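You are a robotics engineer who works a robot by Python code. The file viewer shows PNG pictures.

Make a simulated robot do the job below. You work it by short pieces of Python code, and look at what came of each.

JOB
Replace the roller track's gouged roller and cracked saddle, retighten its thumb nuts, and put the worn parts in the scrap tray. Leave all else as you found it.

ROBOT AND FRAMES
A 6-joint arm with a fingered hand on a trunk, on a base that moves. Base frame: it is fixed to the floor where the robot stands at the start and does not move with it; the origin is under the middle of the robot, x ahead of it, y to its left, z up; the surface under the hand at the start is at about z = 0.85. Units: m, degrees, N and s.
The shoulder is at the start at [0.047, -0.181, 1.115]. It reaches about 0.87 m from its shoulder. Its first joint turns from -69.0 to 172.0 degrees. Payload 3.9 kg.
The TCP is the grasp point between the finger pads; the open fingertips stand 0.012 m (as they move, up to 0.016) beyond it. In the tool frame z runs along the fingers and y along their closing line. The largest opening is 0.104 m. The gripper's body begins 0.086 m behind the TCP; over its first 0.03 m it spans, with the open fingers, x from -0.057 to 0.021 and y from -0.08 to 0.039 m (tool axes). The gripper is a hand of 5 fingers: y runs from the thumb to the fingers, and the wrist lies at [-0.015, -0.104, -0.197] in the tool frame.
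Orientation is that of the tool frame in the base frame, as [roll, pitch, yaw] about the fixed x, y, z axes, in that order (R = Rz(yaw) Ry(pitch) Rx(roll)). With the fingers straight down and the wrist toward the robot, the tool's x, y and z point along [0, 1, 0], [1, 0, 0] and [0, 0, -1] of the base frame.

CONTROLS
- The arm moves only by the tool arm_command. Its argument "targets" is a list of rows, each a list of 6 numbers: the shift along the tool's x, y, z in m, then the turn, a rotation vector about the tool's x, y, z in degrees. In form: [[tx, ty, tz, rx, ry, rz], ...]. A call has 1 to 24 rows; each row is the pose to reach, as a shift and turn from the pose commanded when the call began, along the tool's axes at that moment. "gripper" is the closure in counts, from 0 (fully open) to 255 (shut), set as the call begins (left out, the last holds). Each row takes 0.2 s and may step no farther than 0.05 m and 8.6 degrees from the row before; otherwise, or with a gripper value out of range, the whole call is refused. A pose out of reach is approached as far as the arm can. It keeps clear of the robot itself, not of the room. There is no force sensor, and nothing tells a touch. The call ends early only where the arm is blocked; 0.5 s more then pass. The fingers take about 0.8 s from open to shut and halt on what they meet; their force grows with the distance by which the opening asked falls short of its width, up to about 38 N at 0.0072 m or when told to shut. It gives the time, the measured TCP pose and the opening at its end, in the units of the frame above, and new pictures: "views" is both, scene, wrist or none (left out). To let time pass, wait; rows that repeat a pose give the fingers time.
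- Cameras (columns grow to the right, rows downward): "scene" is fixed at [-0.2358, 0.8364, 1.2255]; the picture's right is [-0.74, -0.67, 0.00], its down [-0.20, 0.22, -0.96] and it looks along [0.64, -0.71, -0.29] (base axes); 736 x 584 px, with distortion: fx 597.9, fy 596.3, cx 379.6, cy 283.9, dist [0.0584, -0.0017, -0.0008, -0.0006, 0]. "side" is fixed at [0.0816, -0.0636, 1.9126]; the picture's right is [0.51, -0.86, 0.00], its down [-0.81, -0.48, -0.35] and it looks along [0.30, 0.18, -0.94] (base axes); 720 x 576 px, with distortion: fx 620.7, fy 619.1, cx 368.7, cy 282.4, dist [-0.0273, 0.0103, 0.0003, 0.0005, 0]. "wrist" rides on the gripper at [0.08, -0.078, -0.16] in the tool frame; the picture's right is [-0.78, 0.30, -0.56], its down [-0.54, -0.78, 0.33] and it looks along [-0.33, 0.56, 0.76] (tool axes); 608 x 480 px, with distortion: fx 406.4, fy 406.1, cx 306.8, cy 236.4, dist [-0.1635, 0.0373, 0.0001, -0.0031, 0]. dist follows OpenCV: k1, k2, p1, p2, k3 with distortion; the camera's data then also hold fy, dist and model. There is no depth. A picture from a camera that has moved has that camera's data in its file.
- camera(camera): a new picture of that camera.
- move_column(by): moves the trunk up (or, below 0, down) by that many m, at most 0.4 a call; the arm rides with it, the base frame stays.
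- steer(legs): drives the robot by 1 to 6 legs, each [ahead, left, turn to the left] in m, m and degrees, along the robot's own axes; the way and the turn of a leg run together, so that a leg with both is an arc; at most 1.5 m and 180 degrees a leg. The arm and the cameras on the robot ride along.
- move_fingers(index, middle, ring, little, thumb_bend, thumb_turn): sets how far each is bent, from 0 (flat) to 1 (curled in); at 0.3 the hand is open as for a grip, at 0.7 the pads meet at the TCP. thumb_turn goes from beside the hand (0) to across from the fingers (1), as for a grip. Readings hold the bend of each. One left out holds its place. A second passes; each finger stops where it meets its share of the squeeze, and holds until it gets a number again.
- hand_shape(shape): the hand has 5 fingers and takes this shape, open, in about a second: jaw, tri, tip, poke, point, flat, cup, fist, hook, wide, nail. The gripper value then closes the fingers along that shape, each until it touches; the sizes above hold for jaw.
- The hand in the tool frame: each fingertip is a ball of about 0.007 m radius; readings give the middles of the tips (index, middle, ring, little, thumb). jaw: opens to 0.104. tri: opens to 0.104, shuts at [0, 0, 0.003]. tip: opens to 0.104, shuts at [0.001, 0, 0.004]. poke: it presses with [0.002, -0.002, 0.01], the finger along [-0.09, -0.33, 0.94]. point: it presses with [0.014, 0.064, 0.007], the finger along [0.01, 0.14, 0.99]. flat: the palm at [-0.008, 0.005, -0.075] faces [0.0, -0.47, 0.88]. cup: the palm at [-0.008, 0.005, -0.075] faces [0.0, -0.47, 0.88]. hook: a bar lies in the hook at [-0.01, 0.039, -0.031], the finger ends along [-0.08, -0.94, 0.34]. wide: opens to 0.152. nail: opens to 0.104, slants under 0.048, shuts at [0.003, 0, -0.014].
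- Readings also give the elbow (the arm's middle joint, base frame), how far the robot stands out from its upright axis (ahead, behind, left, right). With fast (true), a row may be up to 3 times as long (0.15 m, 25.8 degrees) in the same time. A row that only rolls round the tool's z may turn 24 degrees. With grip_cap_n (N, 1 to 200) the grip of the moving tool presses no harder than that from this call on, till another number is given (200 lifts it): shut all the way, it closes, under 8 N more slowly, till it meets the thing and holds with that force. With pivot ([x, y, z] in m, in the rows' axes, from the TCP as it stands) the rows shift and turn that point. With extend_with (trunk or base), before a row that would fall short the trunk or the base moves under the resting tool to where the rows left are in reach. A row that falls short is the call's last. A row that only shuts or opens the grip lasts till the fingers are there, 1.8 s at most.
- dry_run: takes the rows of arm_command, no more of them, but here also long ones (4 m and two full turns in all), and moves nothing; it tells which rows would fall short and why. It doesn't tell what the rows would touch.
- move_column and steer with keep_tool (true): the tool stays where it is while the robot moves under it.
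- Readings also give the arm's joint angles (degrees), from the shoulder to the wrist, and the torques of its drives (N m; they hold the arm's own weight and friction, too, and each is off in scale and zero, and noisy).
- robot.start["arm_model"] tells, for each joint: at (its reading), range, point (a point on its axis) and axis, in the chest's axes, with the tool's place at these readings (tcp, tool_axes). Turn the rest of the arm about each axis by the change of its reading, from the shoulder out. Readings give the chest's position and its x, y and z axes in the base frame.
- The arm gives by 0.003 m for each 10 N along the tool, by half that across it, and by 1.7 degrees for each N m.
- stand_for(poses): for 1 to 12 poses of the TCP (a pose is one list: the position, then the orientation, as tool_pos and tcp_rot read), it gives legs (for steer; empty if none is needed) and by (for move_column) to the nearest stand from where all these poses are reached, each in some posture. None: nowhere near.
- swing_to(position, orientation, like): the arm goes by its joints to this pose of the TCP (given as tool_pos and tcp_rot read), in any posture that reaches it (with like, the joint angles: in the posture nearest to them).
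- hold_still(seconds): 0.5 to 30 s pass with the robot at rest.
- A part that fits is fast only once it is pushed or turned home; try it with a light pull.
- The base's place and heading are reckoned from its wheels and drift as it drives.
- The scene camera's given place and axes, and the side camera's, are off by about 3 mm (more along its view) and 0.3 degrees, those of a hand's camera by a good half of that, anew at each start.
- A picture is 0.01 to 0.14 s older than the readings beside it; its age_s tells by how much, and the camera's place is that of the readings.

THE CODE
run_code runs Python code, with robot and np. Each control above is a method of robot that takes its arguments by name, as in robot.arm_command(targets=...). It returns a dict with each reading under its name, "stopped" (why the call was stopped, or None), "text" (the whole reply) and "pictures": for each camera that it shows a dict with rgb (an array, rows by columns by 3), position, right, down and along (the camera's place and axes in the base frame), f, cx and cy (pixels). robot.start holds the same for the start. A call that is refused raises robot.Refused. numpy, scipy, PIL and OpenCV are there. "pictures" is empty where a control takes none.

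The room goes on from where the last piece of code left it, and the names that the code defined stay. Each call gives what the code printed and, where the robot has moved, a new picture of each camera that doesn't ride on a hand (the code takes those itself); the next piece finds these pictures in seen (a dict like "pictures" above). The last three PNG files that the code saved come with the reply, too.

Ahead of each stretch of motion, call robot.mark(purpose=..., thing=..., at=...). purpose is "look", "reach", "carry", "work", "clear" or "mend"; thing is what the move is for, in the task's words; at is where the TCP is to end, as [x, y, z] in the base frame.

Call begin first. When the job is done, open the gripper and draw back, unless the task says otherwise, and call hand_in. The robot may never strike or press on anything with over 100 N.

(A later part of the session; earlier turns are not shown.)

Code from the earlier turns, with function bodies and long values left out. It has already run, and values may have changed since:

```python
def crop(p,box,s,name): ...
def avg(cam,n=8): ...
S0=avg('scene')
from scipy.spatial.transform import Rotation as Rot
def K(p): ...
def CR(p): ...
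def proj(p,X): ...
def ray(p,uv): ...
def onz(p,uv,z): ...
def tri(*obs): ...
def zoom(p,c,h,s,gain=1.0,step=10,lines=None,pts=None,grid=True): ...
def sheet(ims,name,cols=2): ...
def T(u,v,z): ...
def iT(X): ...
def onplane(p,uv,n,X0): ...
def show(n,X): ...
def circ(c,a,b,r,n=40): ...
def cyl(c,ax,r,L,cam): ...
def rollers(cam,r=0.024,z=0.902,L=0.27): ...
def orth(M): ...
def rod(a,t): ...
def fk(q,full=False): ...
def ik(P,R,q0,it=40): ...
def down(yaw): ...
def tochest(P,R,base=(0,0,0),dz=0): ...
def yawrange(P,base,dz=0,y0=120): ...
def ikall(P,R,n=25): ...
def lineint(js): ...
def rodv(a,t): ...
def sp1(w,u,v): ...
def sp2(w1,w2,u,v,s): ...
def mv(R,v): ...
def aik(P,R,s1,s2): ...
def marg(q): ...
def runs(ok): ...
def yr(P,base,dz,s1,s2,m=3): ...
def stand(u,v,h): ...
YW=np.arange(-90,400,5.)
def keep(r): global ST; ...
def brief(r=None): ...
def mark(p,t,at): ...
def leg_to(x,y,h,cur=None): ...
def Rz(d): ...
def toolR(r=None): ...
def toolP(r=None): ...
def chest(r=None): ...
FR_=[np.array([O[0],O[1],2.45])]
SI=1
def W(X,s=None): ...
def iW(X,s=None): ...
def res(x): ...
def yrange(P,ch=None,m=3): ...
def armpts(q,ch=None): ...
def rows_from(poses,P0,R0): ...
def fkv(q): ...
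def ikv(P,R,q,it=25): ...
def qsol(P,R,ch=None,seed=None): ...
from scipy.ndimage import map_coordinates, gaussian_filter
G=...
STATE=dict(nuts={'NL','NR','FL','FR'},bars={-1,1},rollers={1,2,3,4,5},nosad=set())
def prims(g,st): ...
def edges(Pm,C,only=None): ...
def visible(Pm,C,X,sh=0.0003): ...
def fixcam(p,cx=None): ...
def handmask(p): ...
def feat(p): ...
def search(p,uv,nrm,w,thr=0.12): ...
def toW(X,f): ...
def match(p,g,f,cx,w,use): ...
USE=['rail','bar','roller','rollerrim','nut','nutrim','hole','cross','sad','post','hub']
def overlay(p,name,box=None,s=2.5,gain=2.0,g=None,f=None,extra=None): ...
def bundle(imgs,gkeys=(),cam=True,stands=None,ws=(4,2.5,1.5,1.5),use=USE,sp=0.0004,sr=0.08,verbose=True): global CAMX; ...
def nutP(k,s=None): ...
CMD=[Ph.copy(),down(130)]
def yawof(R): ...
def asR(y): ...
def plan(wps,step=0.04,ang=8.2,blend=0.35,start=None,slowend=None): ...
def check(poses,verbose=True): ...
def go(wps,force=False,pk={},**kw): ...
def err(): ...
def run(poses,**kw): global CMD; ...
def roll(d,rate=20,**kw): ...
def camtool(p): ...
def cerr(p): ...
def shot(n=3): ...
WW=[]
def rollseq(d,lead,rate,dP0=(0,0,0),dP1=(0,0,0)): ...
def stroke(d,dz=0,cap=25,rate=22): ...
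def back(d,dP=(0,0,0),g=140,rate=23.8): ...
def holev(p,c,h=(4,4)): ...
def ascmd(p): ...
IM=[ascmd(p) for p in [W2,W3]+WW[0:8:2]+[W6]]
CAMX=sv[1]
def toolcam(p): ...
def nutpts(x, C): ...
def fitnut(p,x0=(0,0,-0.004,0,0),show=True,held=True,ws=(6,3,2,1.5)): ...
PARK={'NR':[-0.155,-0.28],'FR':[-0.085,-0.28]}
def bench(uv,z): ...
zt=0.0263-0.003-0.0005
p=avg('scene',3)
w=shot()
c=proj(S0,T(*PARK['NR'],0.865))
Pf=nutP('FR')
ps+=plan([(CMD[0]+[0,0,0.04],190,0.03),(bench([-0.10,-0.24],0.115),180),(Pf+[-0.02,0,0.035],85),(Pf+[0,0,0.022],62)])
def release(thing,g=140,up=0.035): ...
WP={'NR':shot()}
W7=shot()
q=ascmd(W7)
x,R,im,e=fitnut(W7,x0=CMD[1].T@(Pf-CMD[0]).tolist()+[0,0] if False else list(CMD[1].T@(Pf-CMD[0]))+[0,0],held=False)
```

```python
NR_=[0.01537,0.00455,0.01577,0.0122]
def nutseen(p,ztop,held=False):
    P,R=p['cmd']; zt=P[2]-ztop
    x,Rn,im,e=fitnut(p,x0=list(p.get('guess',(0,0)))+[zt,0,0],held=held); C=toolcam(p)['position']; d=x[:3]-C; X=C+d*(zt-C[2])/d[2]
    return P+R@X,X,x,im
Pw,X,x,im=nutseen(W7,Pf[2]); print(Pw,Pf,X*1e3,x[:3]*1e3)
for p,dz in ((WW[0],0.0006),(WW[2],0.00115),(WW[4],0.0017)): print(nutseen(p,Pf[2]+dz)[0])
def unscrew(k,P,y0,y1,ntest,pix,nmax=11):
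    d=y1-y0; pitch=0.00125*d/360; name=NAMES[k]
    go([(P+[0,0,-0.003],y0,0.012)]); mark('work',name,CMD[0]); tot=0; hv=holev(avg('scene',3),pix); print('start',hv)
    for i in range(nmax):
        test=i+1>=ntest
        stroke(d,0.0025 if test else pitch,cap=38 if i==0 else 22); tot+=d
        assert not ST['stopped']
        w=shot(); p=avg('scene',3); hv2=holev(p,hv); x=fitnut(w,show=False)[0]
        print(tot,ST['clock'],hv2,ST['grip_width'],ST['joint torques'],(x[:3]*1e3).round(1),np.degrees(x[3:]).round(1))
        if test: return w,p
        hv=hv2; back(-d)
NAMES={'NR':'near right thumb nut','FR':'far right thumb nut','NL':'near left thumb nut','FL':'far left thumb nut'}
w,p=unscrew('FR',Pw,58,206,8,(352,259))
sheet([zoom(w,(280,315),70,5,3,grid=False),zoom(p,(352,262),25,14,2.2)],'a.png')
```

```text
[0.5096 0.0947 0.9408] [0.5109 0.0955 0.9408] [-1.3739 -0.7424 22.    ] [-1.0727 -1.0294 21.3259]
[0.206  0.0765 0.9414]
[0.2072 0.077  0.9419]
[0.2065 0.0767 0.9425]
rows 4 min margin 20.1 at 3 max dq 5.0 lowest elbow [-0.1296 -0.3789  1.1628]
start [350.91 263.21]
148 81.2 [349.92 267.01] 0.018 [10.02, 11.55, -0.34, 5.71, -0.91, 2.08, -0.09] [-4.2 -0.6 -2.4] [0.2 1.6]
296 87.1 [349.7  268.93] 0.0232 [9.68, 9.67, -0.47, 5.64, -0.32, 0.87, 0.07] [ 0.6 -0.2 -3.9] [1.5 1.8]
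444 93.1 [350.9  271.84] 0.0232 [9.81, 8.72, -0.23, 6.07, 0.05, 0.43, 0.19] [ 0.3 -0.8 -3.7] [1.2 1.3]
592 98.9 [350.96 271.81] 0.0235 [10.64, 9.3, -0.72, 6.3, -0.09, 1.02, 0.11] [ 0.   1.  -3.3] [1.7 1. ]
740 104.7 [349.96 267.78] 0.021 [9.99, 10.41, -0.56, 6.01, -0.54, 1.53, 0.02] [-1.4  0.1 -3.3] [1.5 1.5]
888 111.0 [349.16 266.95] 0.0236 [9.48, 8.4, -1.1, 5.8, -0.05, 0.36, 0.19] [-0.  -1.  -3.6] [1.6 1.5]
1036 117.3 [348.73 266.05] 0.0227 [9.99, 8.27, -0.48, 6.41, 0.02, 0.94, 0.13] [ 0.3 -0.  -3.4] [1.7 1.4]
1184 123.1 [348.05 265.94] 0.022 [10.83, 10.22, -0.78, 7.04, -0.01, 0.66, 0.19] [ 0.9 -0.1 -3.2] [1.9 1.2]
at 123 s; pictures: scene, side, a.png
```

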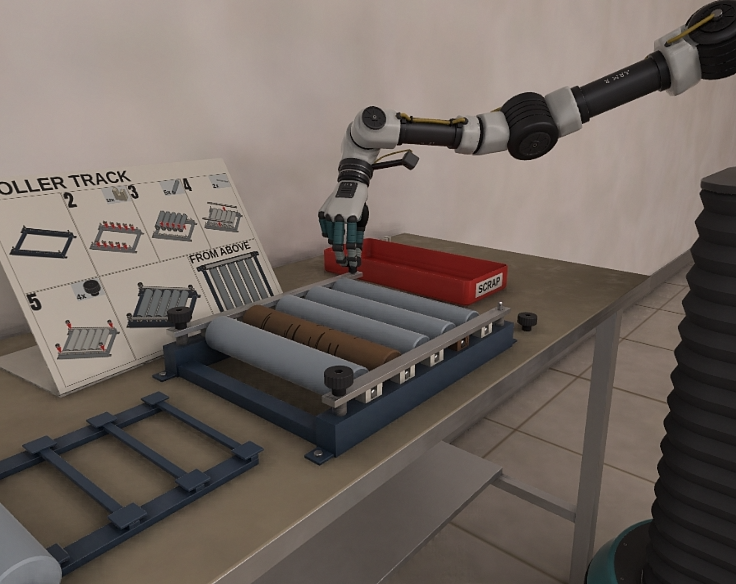

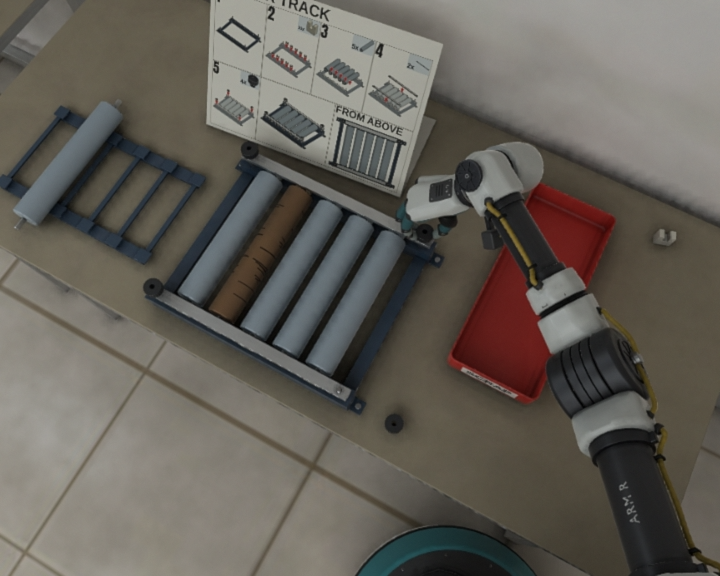

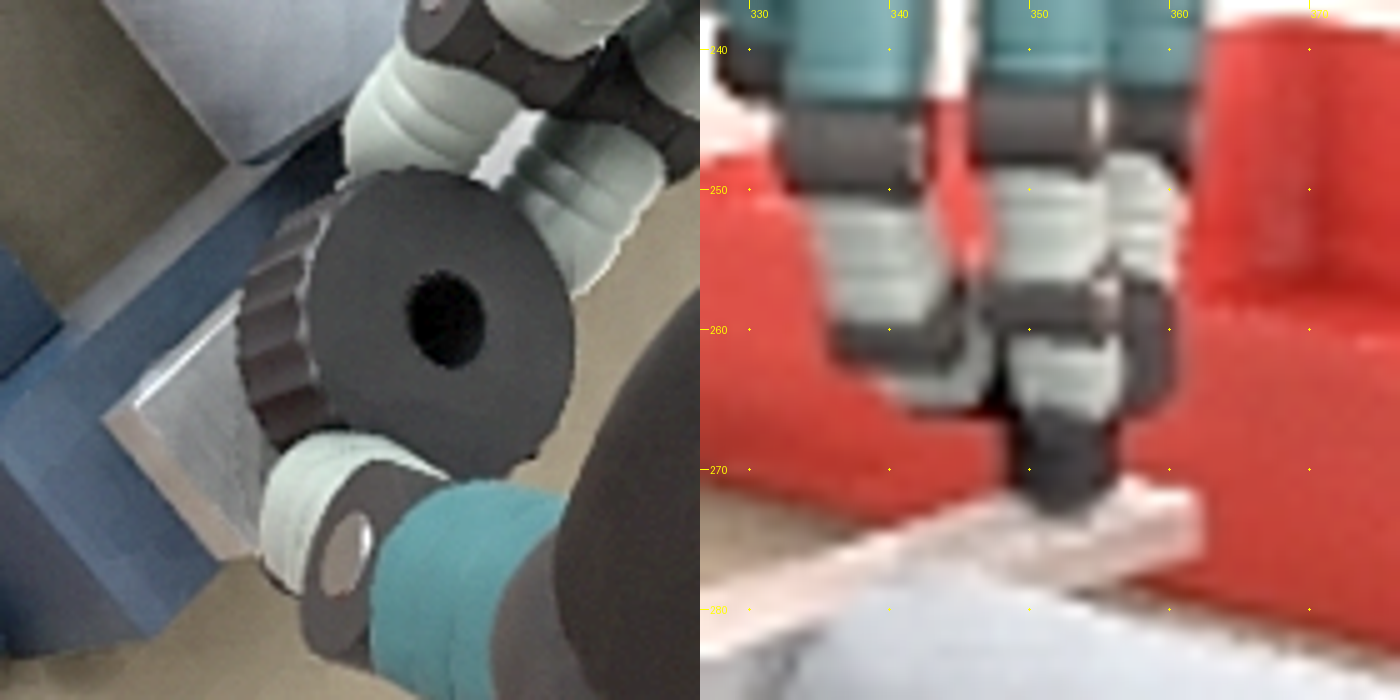

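```python
def located(p,sp=0.002,sr=0.3,ws=(4,2,1.5)):
    q=ascmd(p); bundle([q],cam=False,stands=[],sp=sp,sr=sr,ws=ws,verbose=False); c=fixcam(q,CAMX+q['d'])
    tc=toolcam(p); R=CR(c).T@CR(tc); P=c['position']-R@tc['position']; return P,R,c
def nutrise(p,k,held=True):
    p['state']['nuts'].discard(k); P,R,c=located(p); x=fitnut(p,show=False,held=held)[0]; Xw=P+R@x[:3]; d=Xw-c['position']; S=nutP(k)
    t=((S-c['position'])[:2]@d[:2])/(d[:2]@d[:2]); X=c['position']+t*d
    return round((X[2]-S[2])*1e3,2),((X-S)[:2]*1e3).round(1),((P-p['cmd'][0])*1e3).round(1)
for i,q in enumerate(WW): print(i,nutrise(q,'NR',i%2))
print('FR',nutrise(w,'FR'))
```

```text
0 (np.float64(0.93), array([-0.1, -0.2]), array([0.2, 0.3, 0.5]))
1 (np.float64(1.02), array([-0.3, -0.3]), array([ 1.1, -1.7, -0.5]))
2 (np.float64(1.51), array([-0.1, -0.1]), array([-0.7, -0.4, -0. ]))
3 (np.float64(1.78), array([-0.5, -0.4]), array([ 1. , -0.5, -0.6]))
4 (np.float64(1.9), array([-0.1, -0.1]), array([ 0.4, -0.3, -0.6]))
5 (np.float64(2.45), array([-0.6, -0.5]), array([ 0.6,  0. , -1.5]))
6 (np.float64(2.41), array([-0.1, -0.1]), array([ 0.5, -0.4,  0.6]))
7 (np.float64(7.53), array([-0., -0.]), array([-0.7, -0. , -0.6]))
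8 (np.float64(2.93), array([-0.1, -0.1]), array([0.2, 1.1, 0.2]))
9 (np.float64(7.07), array([0.7, 0.6]), array([ 1.4, -0.5, -0.6]))
10 (np.float64(3.19), array([-0.1, -0.2]), array([0.6, 0.1, 0.3]))
11 (np.float64(8.54), array([-0.1, -0. ]), array([-0.8,  0.3, -1. ]))
12 (np.float64(3.86), array([-0.1, -0.2]), array([-0.2,  0. , -0.4]))
13 (np.float64(9.57), array([-0.3, -0.2]), array([-0.2, -1. ,  0.2]))
FR (np.float64(3.54), array([ 0., -0.]), array([ 1.8,  0.5, -1.6]))
at 123 s; pictures: none, as the robot has not moved
```

```python
def more(k,d,n=3):
    for i in range(n):
        back(-d,(0,0,-0.002)); w0=shot(); a=nutrise(w0,k,False)
        stroke(d,0.0025,cap=22); w=shot(); b=nutrise(w,k); print(a,b,ST['joint torques'])
        if b[0]-a[0]>1.3: return w,True
    return w,False
w,free=more('FR',148,2); print(free); p=avg('scene',3)
sheet([zoom(w,(280,315),70,5,3,grid=False),zoom(p,(352,262),25,14,2.2)],'a.png')
```

```text
(np.float64(3.76), array([-0., -0.]), array([ 1.4,  1.7, -1.3])) (np.float64(8.7), array([ 1.3, -0.5]), array([1.5, 0.4, 0.1])) [10.02, 9.66, -0.76, 5.84, -0.26, 0.86, 0.15]
True
at 129 s; pictures: scene, side, a.png
```

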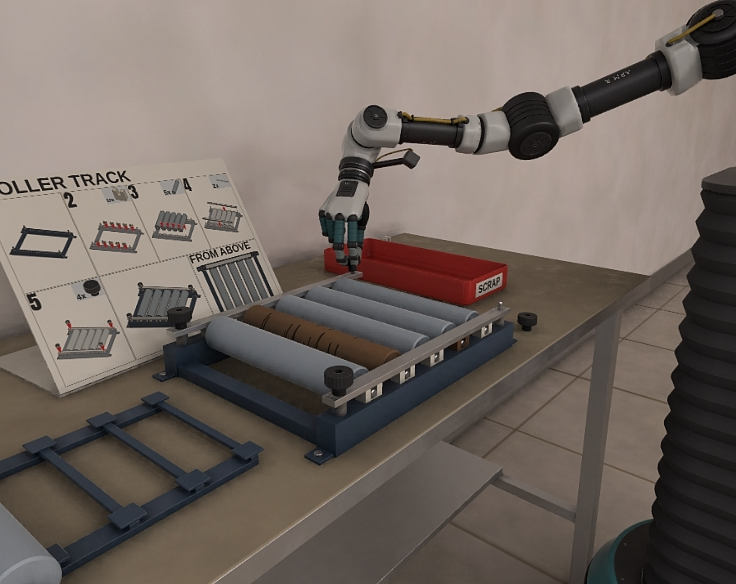

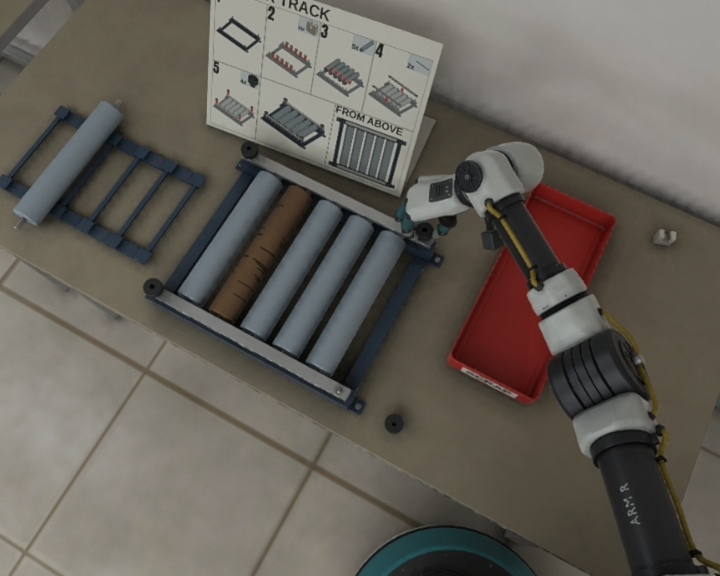

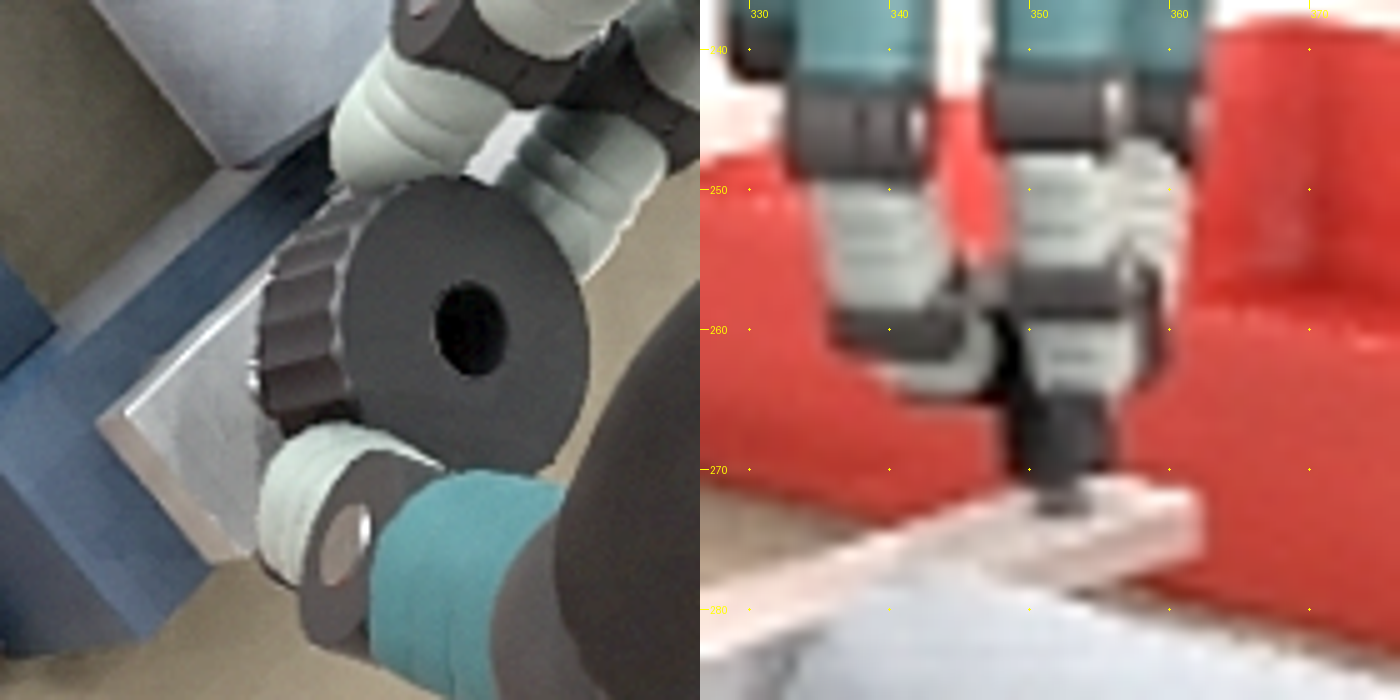

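```python
TILT0=np.radians([1.5,1.4])
def inhand(p):
    x,R,im,e=fitnut(p); Rn=Rot.from_rotvec([x[3]-TILT0[0],x[4]-TILT0[1],0]).as_matrix()
    print('nut in hand',(x[:3]*1e3).round(1),np.degrees(x[3:]-TILT0).round(1),'fit',round(e,2)); return x[:3],Rn,im
def nutpose(Xbottom,yaw,c,Rn):
    R=down(yaw)@Rn.T; return Xbottom-R@(c+Rn[:,2]*G['hn']),R
mark('carry',NAMES['FR'],bench(PARK['FR'],0.023))
go([(CMD[0]+[0,0,0.02],CMD[1],0.008)]); STATE['nuts'].discard('FR')
w=shot(); c,Rn,im=inhand(w); im.save('a.png')
P,R=nutpose(bench(PARK['FR'],-0.0005),190,c,Rn)
ps=plan([(bench([-0.07,-0.25],0.115),R),(P+[0,0,0.012],R),(P,R,0.008)]); check(ps)
```

```text
rows 4 min margin 38.0 at 3 max dq 3.0 lowest elbow [-0.0338 -0.4751  1.176 ]
nut in hand [-3.5  1.  -2.9] [0.2 2.9] fit 0.25
rows 11 min margin -99.0 at 3 max dq 19.0 lowest elbow [-0.0302 -0.6909  1.1276]
at 130 s; pictures: scene, side, a.png
```

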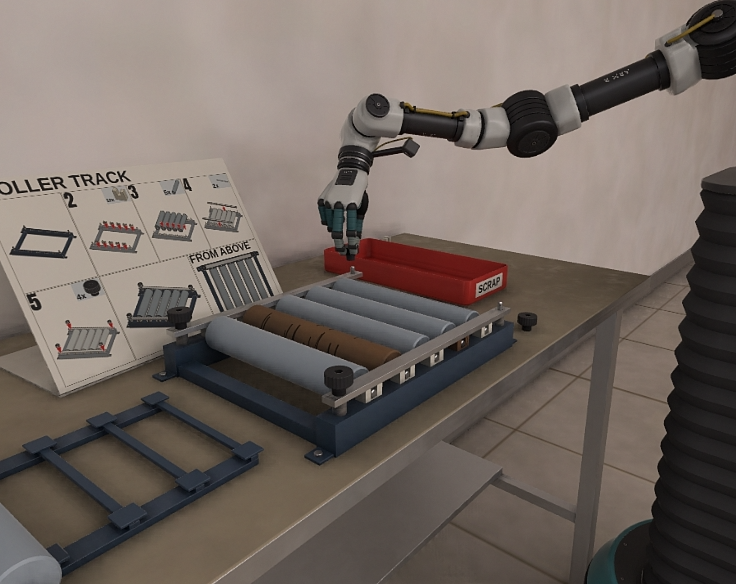

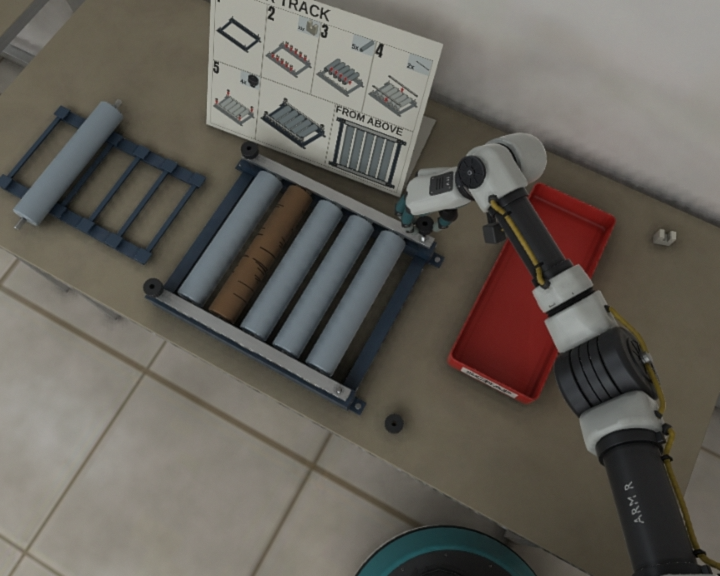

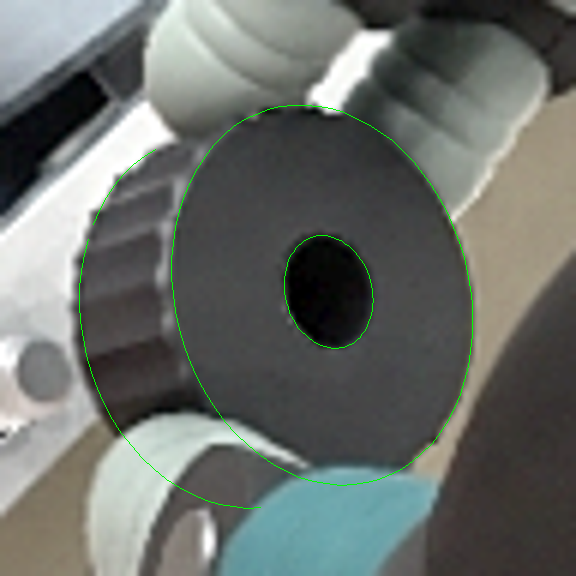

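```python
for uv in [(-0.085,-0.28),(-0.085,-0.255),(-0.03,-0.25),(0.05,-0.25),(0.10,-0.25),(0.22,-0.22)]:
    print(uv,[yrange(bench(uv,z)) for z in (0.023,0.06,0.09,0.11)])
for wp in [[(bench([0.08,-0.225],0.105),190),(bench([-0.06,-0.245],0.075),R)],[(bench([0.05,-0.2],0.115),190),(bench([-0.07,-0.225],0.105),R)]]:
    check(plan(wp+[(P+[0,0,0.012],R),(P,R,0.008)]))
```

```text
(-0.085, -0.28) [(80, 290), (90, 170), (100, 155), (105, 155)]
(-0.085, -0.255) [(75, 285), (85, 285), (95, 170), (105, 165)]
(-0.03, -0.25) [(70, 285), (80, 175), (90, 160), (100, 150)]
(0.05, -0.25) [(50, 275), (65, 165), (80, 140), (215, 270)]
(0.1, -0.25) [(20, 245), (45, 165), (60, 135), (205, 265)]
(0.22, -0.22) [(80, 175), (70, 185), (65, 190), (60, 190)]
rows 11 min margin -99.0 at 3 max dq 24.0 lowest elbow [-0.0302 -0.6909  1.1276]
rows 11 min margin 24.1 at 7 max dq 21.0 lowest elbow [-0.0302 -0.6909  1.1276]
at 130 s; pictures: none, as the robot has not moved
```

```python
PARK['FR']=[0.215,-0.22]
P,R=nutpose(bench(PARK['FR'],-0.0005),155,c,Rn)
mark('carry',NAMES['FR'],P)
go([(bench([0.195,-0.212],0.115),178),(P+[0,0,0.04],R),(P+[0,0,0.012],R),(P,R,0.008)]); brief()
w=shot(); inhand(w)
release(NAMES['FR'],up=0.035); WP['FR']=shot(); crop(WP['FR'],(0,0,608,480),1.6,'a.png')
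```

```text
rows 10 min margin 40.2 at 0 max dq 12.0 lowest elbow [-0.0365 -0.5501  1.1207]
t 132.4 stop None pos [0.5735, 0.0577, 0.8727] rot [179.6, 2.9, 155.1] w 0.021 
  q [11.2, 53.1, 0.0, 60.1, 45.0, -45.5, 6.9] tq [6.19, 9.86, -0.68, 3.74, -0.6, 0.51, 0.17] base [-0.0959, -0.3946, 93.4] chest [-0.0885, -0.4241, 1.3128]
nut in hand [-2.7  0.4 -4.1] [ 1.6 -0.3] fit 0.25
at 136 s; pictures: scene, side, a.png
```

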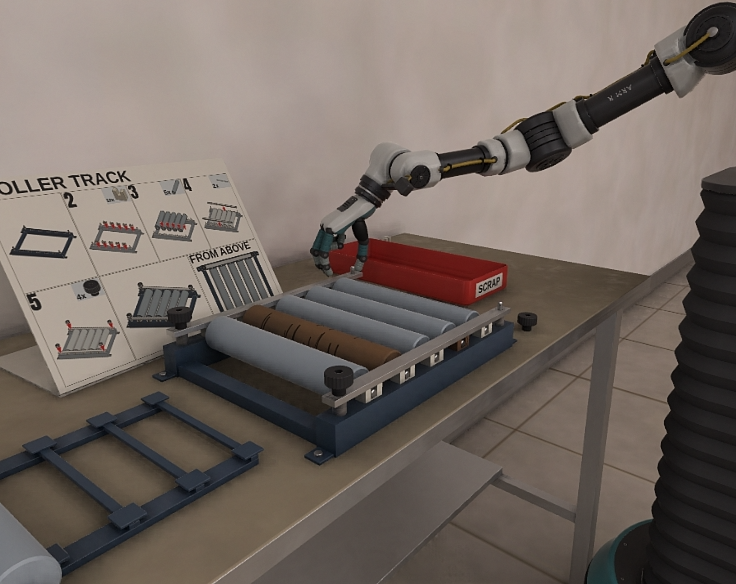

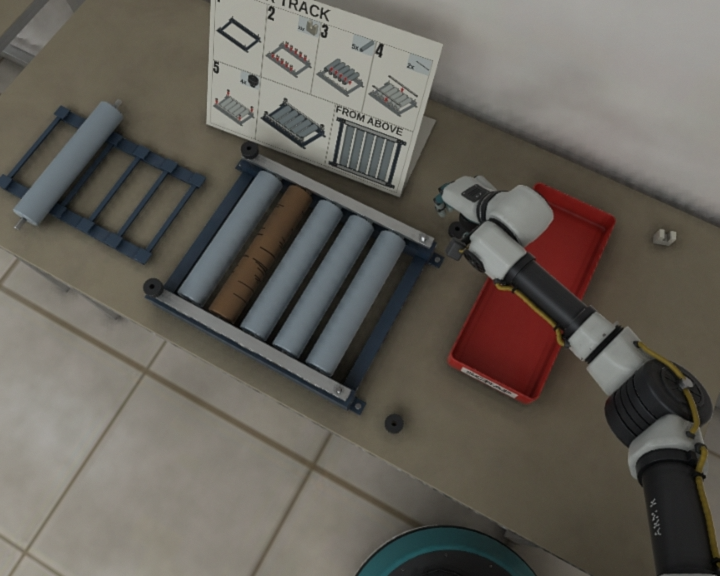

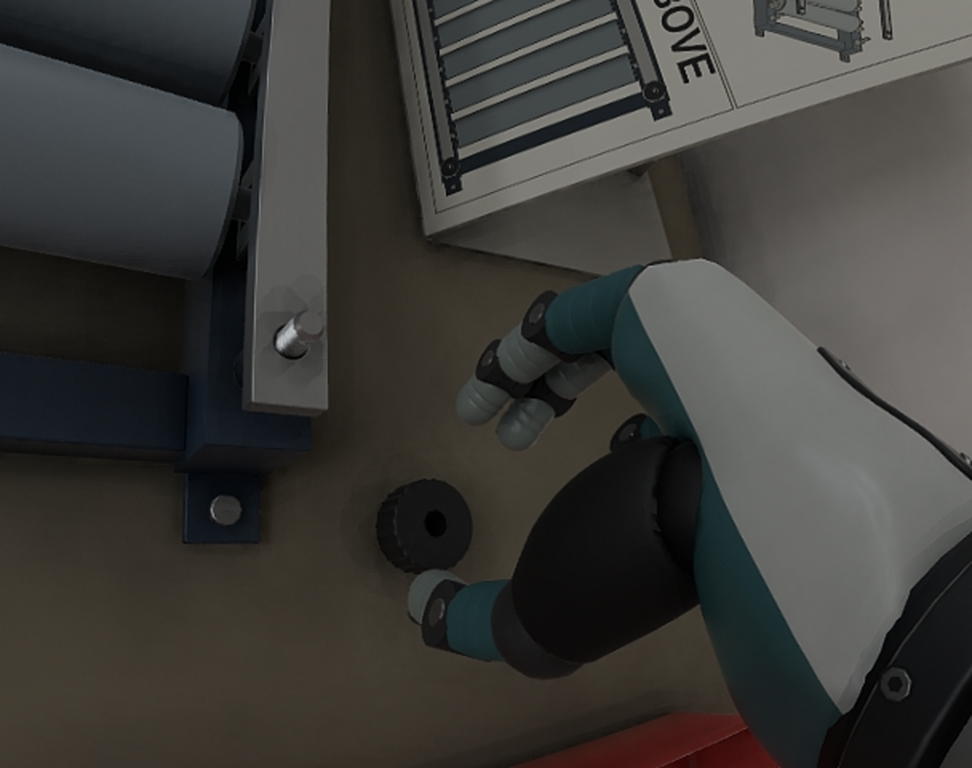

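```python
def baseT(r=None):
    b=(r or ST)['robot x, y, heading']; return np.r_[iW([b[0],b[1],0])[:2],b[2]-FR_[SI][2]]
def chest_at(u,v,h=90,dz=0):
    b=ST['robot x, y, heading']; c,A=chest(); Rb=Rz(h+FR_[SI][2]-b[2]); return W([u,v,0])+Rb@(c-[b[0],b[1],0])+[0,0,dz],Rb@A
def yT(uvz,ch):
    q=qsol(bench(uvz[:2],uvz[2]),np.array([down(y+FR_[SI][2]) for y in YW]),ch); ok=marg(q)>3
    q2=np.where(np.isnan(q),0,q); ok&=~np.r_[False,np.abs(np.diff(q2,axis=0)).max(1)>25]|~np.r_[False,ok[:-1]]
    out=[];i=0
    while i<len(ok):
        if ok[i]:
            j=i
            while j+1<len(ok) and ok[j+1]: j+=1
            if j>i: out.append('%d..%d'%(YW[i],YW[j]))
            i=j
        i+=1
    return ','.join(out)
print(baseT())
for ur,vr in [(-0.475,-0.275),(-0.475,-0.30),(-0.46,-0.32),(-0.46,-0.35)]:
    ch=chest_at(ur,vr); print('stand',ur,vr)
    for n,X in [('NL',(-.1525,.1785,.09)),('FL',(.1525,.1785,.09)),('nbar',(-.1525,-.032,.064)),('nbar up',(-.1525,-.032,.10)),('nbar+',(-.1525,.032,.064)),('nbar+ up',(-.1525,.032,.10)),('fbar',(.1525,.032,.064)),('fbar up',(.1525,.032,.10)),('tie1',(-.01,.265,.025)),('tie2',(-.01,.331,.025))]:
        print('   ',n,yT(X,ch))
```

```text
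[-0.4832 -0.6306 89.8925]
stand -0.475 -0.275
    NL 80..270
    FL 55..205
    nbar -80..-50,85..140,280..310
    nbar up -70..-45,95..115,290..315
    nbar+ -90..-65,85..175,245..295
    nbar+ up -90..-65,95..160,265..295
    fbar 45..95,205..250
    fbar up 55..80,220..260
    tie1 70..225
    tie2 105..195
stand -0.475 -0.3
    NL 80..270
    FL 65..200
    nbar -90..-55,85..160,265..305
    nbar up -80..-55,95..130,280..305
    nbar+ -90..-70,85..190,200..215,225..290
    nbar+ up -90..-70,95..170,245..290
    fbar 40..110,195..240
    fbar up 55..95,210..250
    tie1 80..215
    tie2 125..180
stand -0.46 -0.32
    NL 75..270
    FL 70..200
    nbar -90..-60,80..175,255..300
    nbar up -90..-60,90..140,265..300
    nbar+ -90..-75,85..285
    nbar+ up -90..-75,90..190,200..220,230..285
    fbar 40..125,190..245
    fbar up 60..105,205..250
    tie1 90..210
    tie2 145..160
stand -0.46 -0.35
    NL -90..-85,65..275
    FL 85..185
    nbar -90..-70,85..190,200..290
    nbar up -90..-70,90..170,250..290
    nbar+ -90..-80,80..280
    nbar+ up -90..-80,90..280
    fbar 20..230,380..395
    fbar up 45..130,190..240
    tie1 110..195
    tie2
at 136 s; pictures: none, as the robot has not moved
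```

```python
def mT(uvz,yaw,ch):
    q=qsol(bench(uvz[:2],uvz[2]),down(yaw+FR_[SI][2]),ch); return int(marg(q)[0]), (int(q[0,1]) if marg(q)[0]>-50 else None)
need=[((-.1525,.032,.064),270),((-.1525,.032,.095),270),((.1525,.032,.064),90),((.1525,.032,.09),90),((.017,.265,.025),180),((-.04,.331,.025),180),((-.085,.226,.023),270),((-.085,.226,.023),90),((.085,.226,.023),90)]
for h in (85,90,95):
  for ur in (-0.44,-0.46,-0.48):
    for vr in (-0.27,-0.29,-0.31):
        ch=chest_at(ur,vr,h); print(h,ur,vr,[mT(X,y,ch) for X,y in need],yT((.1525,.1785,.09),ch))
```

```text
85 -0.44 -0.27 [(15, 38), (16, 43), (22, 46), (19, 51), (46, 23), (36, 13), (13, 17), (20, -2), (36, 15)] 45..220
85 -0.44 -0.29 [(11, 34), (11, 38), (22, 42), (18, 45), (45, 22), (35, 12), (-99, None), (20, -2), (36, 14)] 55..210
85 -0.44 -0.31 [(8, 30), (7, 33), (22, 38), (18, 40), (43, 20), (24, 11), (-99, None), (20, -2), (22, 13)] 65..205
85 -0.46 -0.27 [(17, 42), (18, 47), (25, 48), (22, 53), (48, 25), (38, 15), (17, 18), (22, 0), (39, 16)] 55..210
85 -0.46 -0.29 [(13, 38), (13, 41), (24, 44), (21, 47), (46, 23), (36, 14), (-99, None), (22, 0), (31, 15)] 60..205
85 -0.46 -0.31 [(9, 34), (8, 37), (24, 40), (21, 42), (44, 21), (-99, None), (-99, None), (22, 0), (9, 14)] 70..195
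85 -0.48 -0.27 [(19, 46), (20, 51), (28, 50), (25, 54), (50, 27), (40, 17), (-99, None), (24, 1), (37, 18)] 60..200
85 -0.48 -0.29 [(14, 41), (14, 45), (27, 45), (23, 49), (48, 25), (27, 15), (-99, None), (24, 1), (23, 17)] 70..195
85 -0.48 -0.31 [(10, 37), (10, 40), (27, 41), (23, 44), (40, 23), (-99, None), (-99, None), (24, 1), (-99, None)] 80..185
90 -0.44 -0.27 [(23, 53), (20, 61), (30, 66), (-99, None), (53, 31), (42, 19), (11, 24), (20, 2), (32, 20)] 40..225
90 -0.44 -0.29 [(25, 47), (23, 53), (25, 56), (25, 64), (52, 29), (41, 18), (15, 22), (22, 2), (35, 19)] 50..215
90 -0.44 -0.31 [(19, 42), (20, 47), (23, 50), (21, 55), (50, 27), (39, 17), (-99, None), (24, 1), (35, 18)] 60..210
90 -0.46 -0.27 [(25, 58), (22, 66), (34, 69), (-99, None), (54, 32), (44, 21), (12, 25), (21, 4), (35, 22)] 45..215
90 -0.46 -0.29 [(27, 51), (26, 57), (28, 58), (28, 67), (53, 30), (43, 20), (-99, None), (23, 4), (38, 21)] 55..210
90 -0.46 -0.31 [(21, 46), (22, 51), (26, 52), (24, 57), (51, 28), (33, 18), (-99, None), (25, 4), (29, 20)] 65..200
90 -0.48 -0.27 [(28, 62), (25, 71), (37, 70), (-99, None), (55, 34), (46, 23), (14, 26), (22, 7), (37, 24)] 50..205
90 -0.48 -0.29 [(29, 55), (28, 61), (31, 60), (32, 68), (55, 32), (41, 21), (-99, None), (24, 6), (35, 22)] 60..200
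90 -0.48 -0.31 [(23, 49), (24, 54), (29, 53), (26, 58), (49, 29), (23, 20), (-99, None), (26, 6), (20, 21)] 70..195
95 -0.44 -0.27 [(21, 77), (-99, None), (-99, None), (-99, None), (56, 39), (49, 26), (12, 31), (16, 7), (29, 27)] 30..170,180..230
95 -0.44 -0.29 [(24, 65), (21, 78), (-99, None), (-99, None), (56, 36), (48, 25), (13, 29), (18, 7), (32, 25)] 40..220
95 -0.44 -0.31 [(27, 58), (24, 66), (35, 74), (-99, None), (56, 34), (46, 23), (17, 27), (21, 7), (35, 24)] 50..215
95 -0.46 -0.27 [(24, 86), (-99, None), (-99, None), (-99, None), (58, 41), (51, 28), (12, 33), (17, 10), (31, 29)] 40..220
95 -0.46 -0.29 [(26, 71), (24, 87), (-99, None), (-99, None), (57, 38), (49, 26), (14, 30), (19, 9), (34, 27)] 50..215
95 -0.46 -0.31 [(30, 62), (27, 71), (32, 79), (-99, None), (57, 35), (44, 25), (-99, None), (22, 9), (39, 25)] 55..205
95 -0.48 -0.27 [(28, 99), (-99, None), (-99, None), (-99, None), (58, 42), (53, 30), (12, 33), (18, 12), (34, 30)] 45..210
95 -0.48 -0.29 [(29, 76), (-99, None), (-99, None), (-99, None), (58, 39), (50, 28), (16, 30), (20, 12), (37, 28)] 55..205
95 -0.48 -0.31 [(33, 66), (30, 76), (32, 79), (-99, None), (57, 37), (39, 26), (-99, None), (23, 11), (33, 27)] 65..200
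at 136 s; pictures: none, as the robot has not moved
```

```python
def drive(u,v,h=90,**kw):
    global CMD,SI
    b0=np.array(ST['robot x, y, heading']); X=W([u,v,0]); L=leg_to(X[0],X[1],h+FR_[SI][2]); print('leg',np.round(L,3))
    r=keep(robot.steer(legs=[L],**kw)); b1=np.array(r['robot x, y, heading']); Rb=Rz(b1[2]-b0[2])
    if not kw.get('keep_tool'): CMD=[Rb@(CMD[0]-[b0[0],b0[1],0])+[b1[0],b1[1],0],Rb@CMD[1]]
    FR_.append(FR_[SI].copy()); SI=len(FR_)-1
    print({k:v for k,v in r.items() if k not in robot.start and not k.startswith('joints allow')},r['stopped'],'base',baseT(),'err',err()); return r
def relocate(ps,ws=(8,5,3,1.5,1.5),**kw):
    qs=[ascmd(p) for p in ps]; f0=FR_[SI].copy(); bundle(qs,cam=False,stands=[SI],sp=0.0005,sr=0.12,ws=ws,**kw); print('shift',FR_[SI]-f0); return qs
mark('reach',NAMES['FL'],nutP('FL'))
go([(bench([0.20,-0.21],0.115),135),(bench([0.130,-0.163],0.135),65+3.5)])
drive(-0.46,-0.29); w=shot(); qs=relocate([w]); overlay(w,'a.png',(0,0,608,480),2.2); print(iW(CMD[0]))
```

```text
rows 12 min margin 17.8 at 11 max dq 13.0 lowest elbow [-0.0898 -0.4677  1.1073]
leg [ 0.341 -0.023  0.107]
{} None base [-0.4647 -0.2931 90.2925] err (array([-0.9,  0.9, -1.2]), array([-0.13, -0.06,  0.3 ]))
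{}
cam mm/deg [ 0.1453 -0.319  -2.5354] [-0.01    0.1872 -0.0826] +- [2. 2. 2.]
stand 2 [0.3467 0.2657 3.4172] +- [0.0011 0.001  0.2497]
  n 71 med 0.32 [ 0. -0. -0.] [ 0.02 -0.03  0.03]
shift [-0.0011  0.0013 -0.0903]
[0.1459 0.1776 0.985 ]
at 142 s; pictures: scene, side, a.png
```

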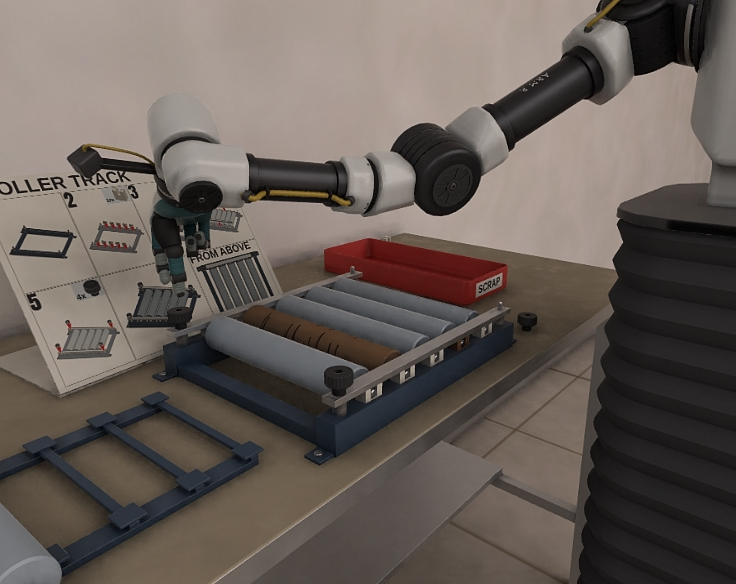

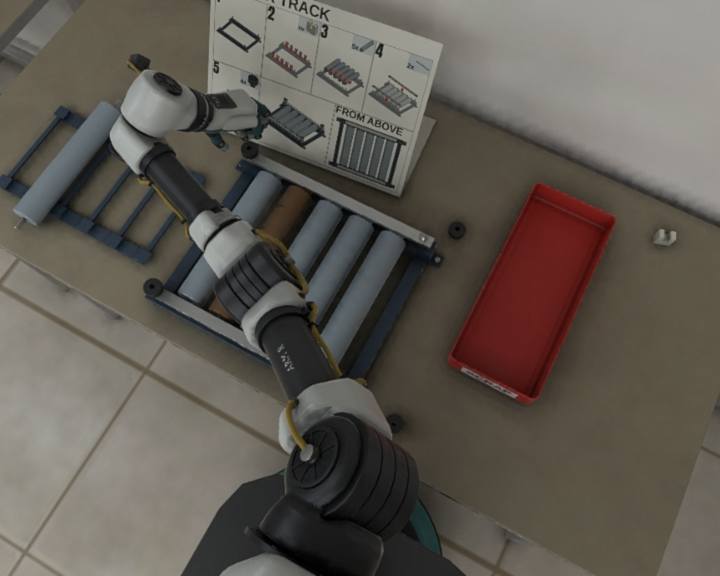

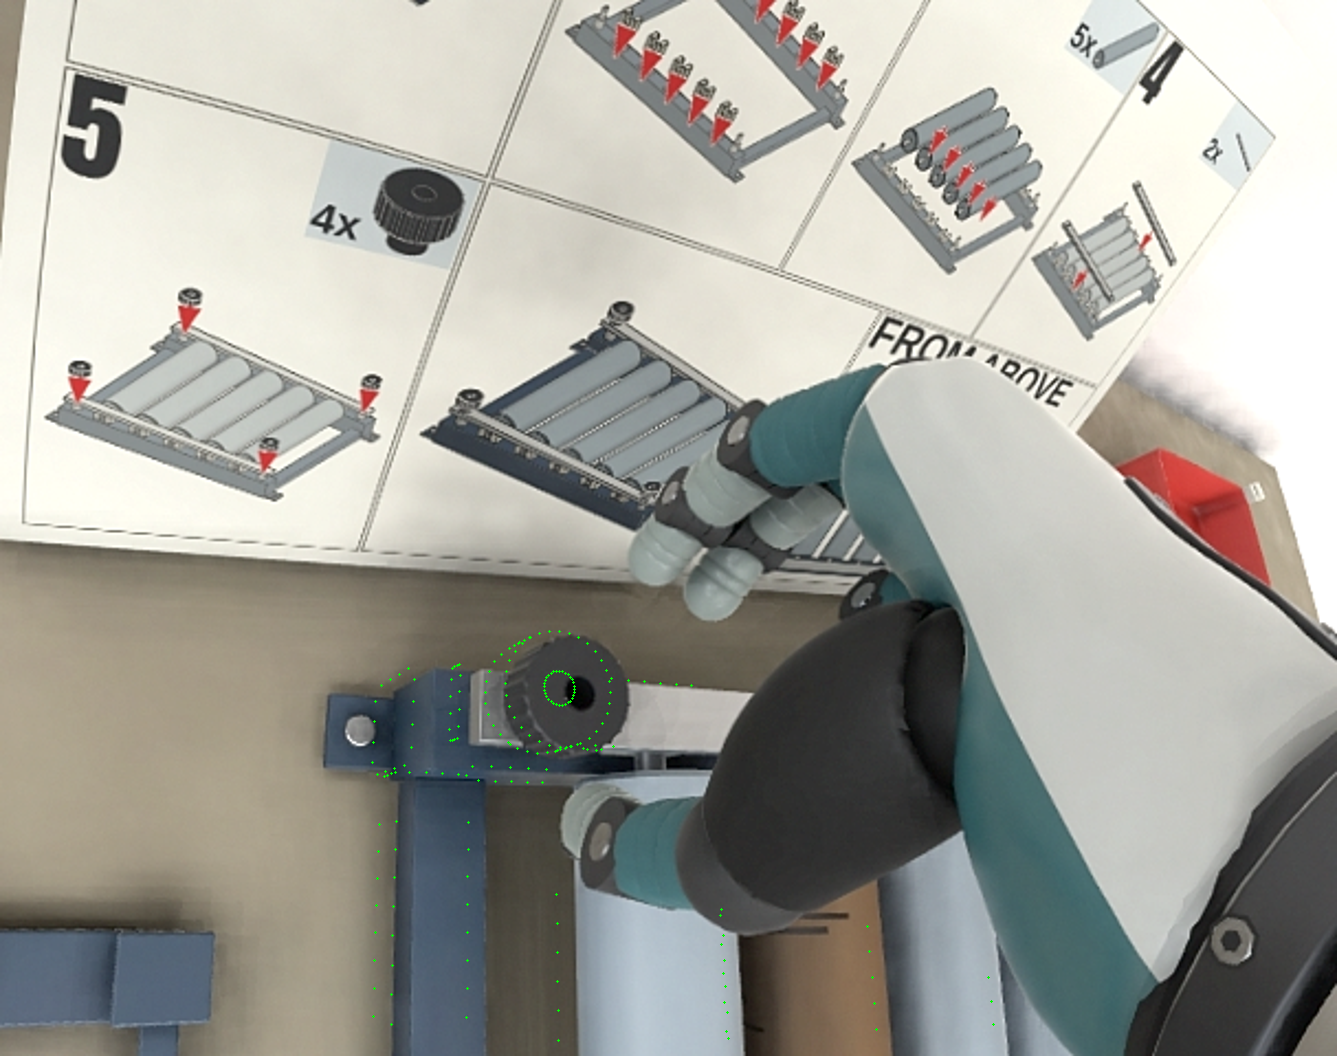

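```python
def coarse(p,rng_=0.02,dth=(0,)):
    q0=ascmd(p); feat(p); q0['feat']=p['feat']; q=fixcam(q0); f=FR_[SI].copy(); m=match(q0,G,f,CAMX,1,USE)
    C=m['C']; Pm=prims(G,p['state']); X,Tn,nm=edges(Pm,C); Xw=toW(X,f); dep=(Xw-q['position'])@q['along']; lat=np.linalg.norm(Xw-q['position'],axis=1)
    ok=visible(Pm,C,X)&(dep>0.65*lat); X=X[ok]; Tn=Tn[ok]
    t=proj(q,toW(X+1e-4*Tn,f))-proj(q,toW(X,f)); t/=np.linalg.norm(t,axis=1,keepdims=True); nr=np.stack([-t[:,1],t[:,0]],1)
    Gx=[gaussian_filter(a,0.8,order=(0,1)) for a in p['feat']]; Gy=[gaussian_filter(a,0.8,order=(1,0)) for a in p['feat']]
    Gx=np.stack(Gx,-1); Gy=np.stack(Gy,-1); res=[]; ctr=p['cmd'][0][:2]
    for a in dth:
      f1=np.r_[ctr+Rz(a)[:2,:2]@(f[:2]-ctr),f[2]+a]
      for dx in np.arange(-rng_,rng_+1e-6,0.001):
        for dy in np.arange(-rng_,rng_+1e-6,0.001):
            uv=np.round(proj(q,toW(X,f1+[dx,dy,0]))).astype(int); k=(uv[:,0]>2)&(uv[:,0]<605)&(uv[:,1]>2)&(uv[:,1]<477); u=uv[k]; n=nr[k]; kk=p['mask'][u[:,1],u[:,0]]==0; u=u[kk]; n=n[kk]
            g=np.linalg.norm(Gx[u[:,1],u[:,0]]*n[:,:1]+Gy[u[:,1],u[:,0]]*n[:,1:],axis=1)
            res.append((np.minimum(g,0.5).sum()/(len(g)+20),)+tuple(f1+[dx,dy,0]))
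    res.sort(reverse=True); FR_[SI]=np.array(res[0][1:]); print('coarse',round(res[0][0],3),FR_[SI]-f)
FR_[SI]=FR_[SI-1].copy(); coarse(w); qs=relocate([w],ws=(3,1.5,1.5)); overlay(ascmd(w),'a.png',(0,200,480,480),2.8); print(iW(CMD[0]),baseT())
Pw,X,x,im=nutseen(w|{'guess':(CMD[1].T@(nutP('FL')-CMD[0]))[:2]},nutP('FL')[2]); print(Pw,nutP('FL'))
```

```text
coarse 0.389 [-0.001 -0.005  0.   ]
{}
cam mm/deg [ 0.1453 -0.319  -2.5354] [-0.01    0.1872 -0.0826] +- [2. 2. 2.]
stand 2 [0.3459 0.2599 3.1684] +- [0.001  0.0009 0.1924]
  n 180 med 0.29 [-0.1  0.1  0.1] [-0.03  0.02 -0.03]
shift [-0.0009  0.0005 -0.339 ]
[0.1463 0.184  0.985 ] [-0.4608 -0.2915 90.6316]
[0.4884 0.4467 0.9408] [0.4883 0.4466 0.9408]
at 142 s; pictures: a.png
```

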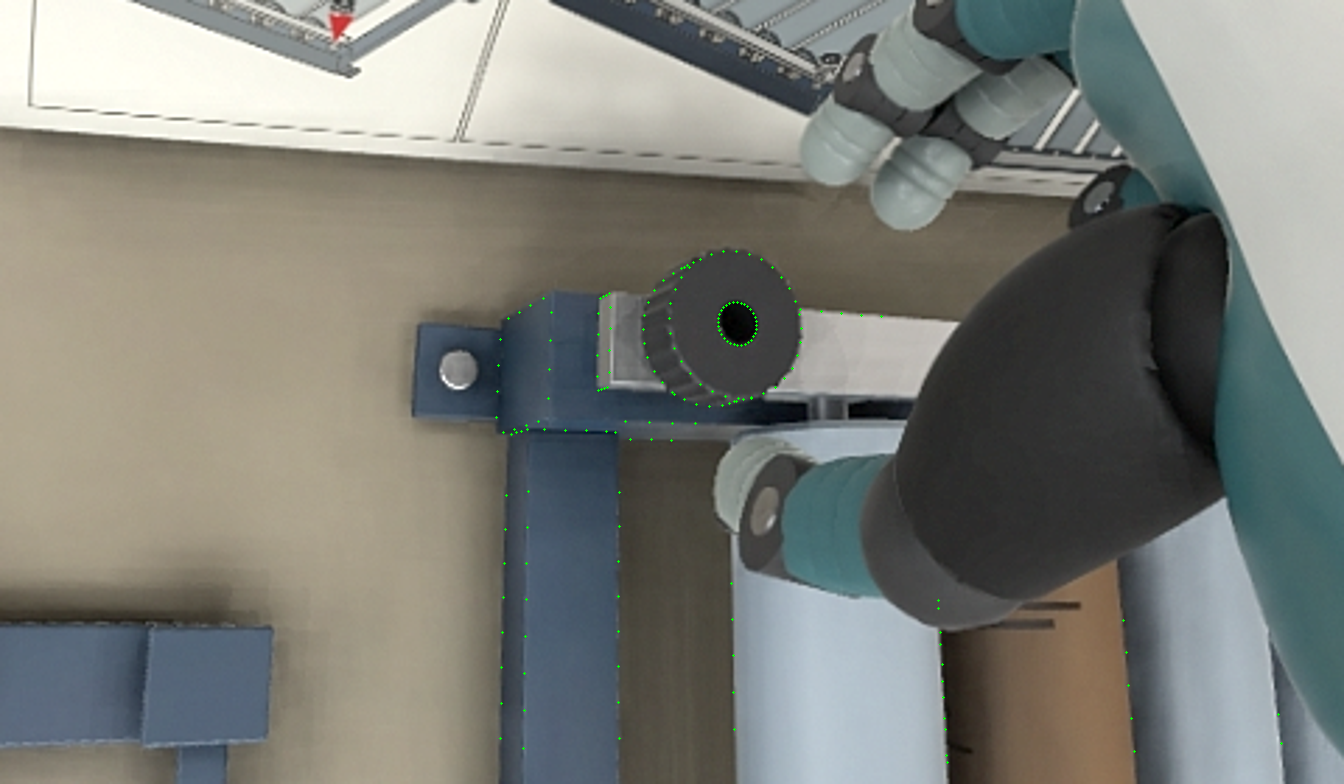

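```python
STAND_IM={2:qs}
print(yrange(Pw-[0,0,0.003]),yrange(Pw+[0,0,0.005]))
def unscrew(k,P,y0,y1,n):
    d=y1-y0; pitch=0.00115*d/360
    go([(P+[0,0,0.008],y0),(P+[0,0,-0.003],y0,0.012)]); mark('work',NAMES[k],CMD[0]); tot=0
    for i in range(n):
        test=i==n-1
        stroke(d,0.0025 if test else pitch,cap=30 if i==0 else 20); tot+=d
        assert not ST['stopped']
        w=shot(); x=fitnut(w,show=False)[0]
        if test: print('end',nutrise(w,k),ST['joint torques']); return w
        back(-d); w0=shot(); a=nutrise(w0,k,False); print(tot,ST['clock'],(x[:3]*1e3).round(1),a)
        if i==0: assert a[0]>0.1,'first stroke slipped'
w=unscrew('FL',Pw,61,209,9); p=avg('scene',3)
sheet([zoom(w,(280,315),70,5,3,grid=False),zoom(p,(180,312),30,12,2.2)],'a.png')
```

```text
(55, 210) (55, 215)
rows 4 min margin 18.2 at 0 max dq 8.0 lowest elbow [-0.114  -0.046   1.1417]
148 151.2 [ 1.   0.4 -3.9] (np.float64(0.83), array([0.2, 0. ]), array([-0.3,  0.5, -1.3]))
296 156.9 [ 1.3  0.6 -3.9] (np.float64(1.0), array([0.3, 0.1]), array([-0.1,  0.5, -0.4]))
444 162.7 [ 0.2 -0.8 -3.9] (np.float64(1.68), array([0., 0.]), array([ 1. ,  0.1, -0.8]))
592 168.3 [ 0.7 -0.  -4.8] (np.float64(1.8), array([0.2, 0.1]), array([-0.4,  0.5, -0.1]))
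740 174.0 [ 0.7 -0.5 -4.9] (np.float64(2.68), array([0.1, 0. ]), array([ 0.9, -0.5, -0. ]))
888 179.7 [ 1.2 -0.1 -4.6] (np.float64(3.31), array([0.1, 0. ]), array([0.4, 0. , 0.6]))
1036 185.5 [ 0.5 -0.7 -4.2] (np.float64(3.54), array([0.1, 0. ]), array([ 0.2, -0.6,  0. ]))
1184 191.2 [ 1.1  0.9 -4.1] (np.float64(3.64), array([0.3, 0.1]), array([ 0.1, -0.6, -0.7]))
end (np.float64(7.78), array([-0.3,  0.1]), array([ 0.1,  0.9, -1.1])) [9.79, 8.65, -0.52, 6.02, -0.2, 0.4, 0.2]
at 194 s; pictures: scene, side, a.png
```

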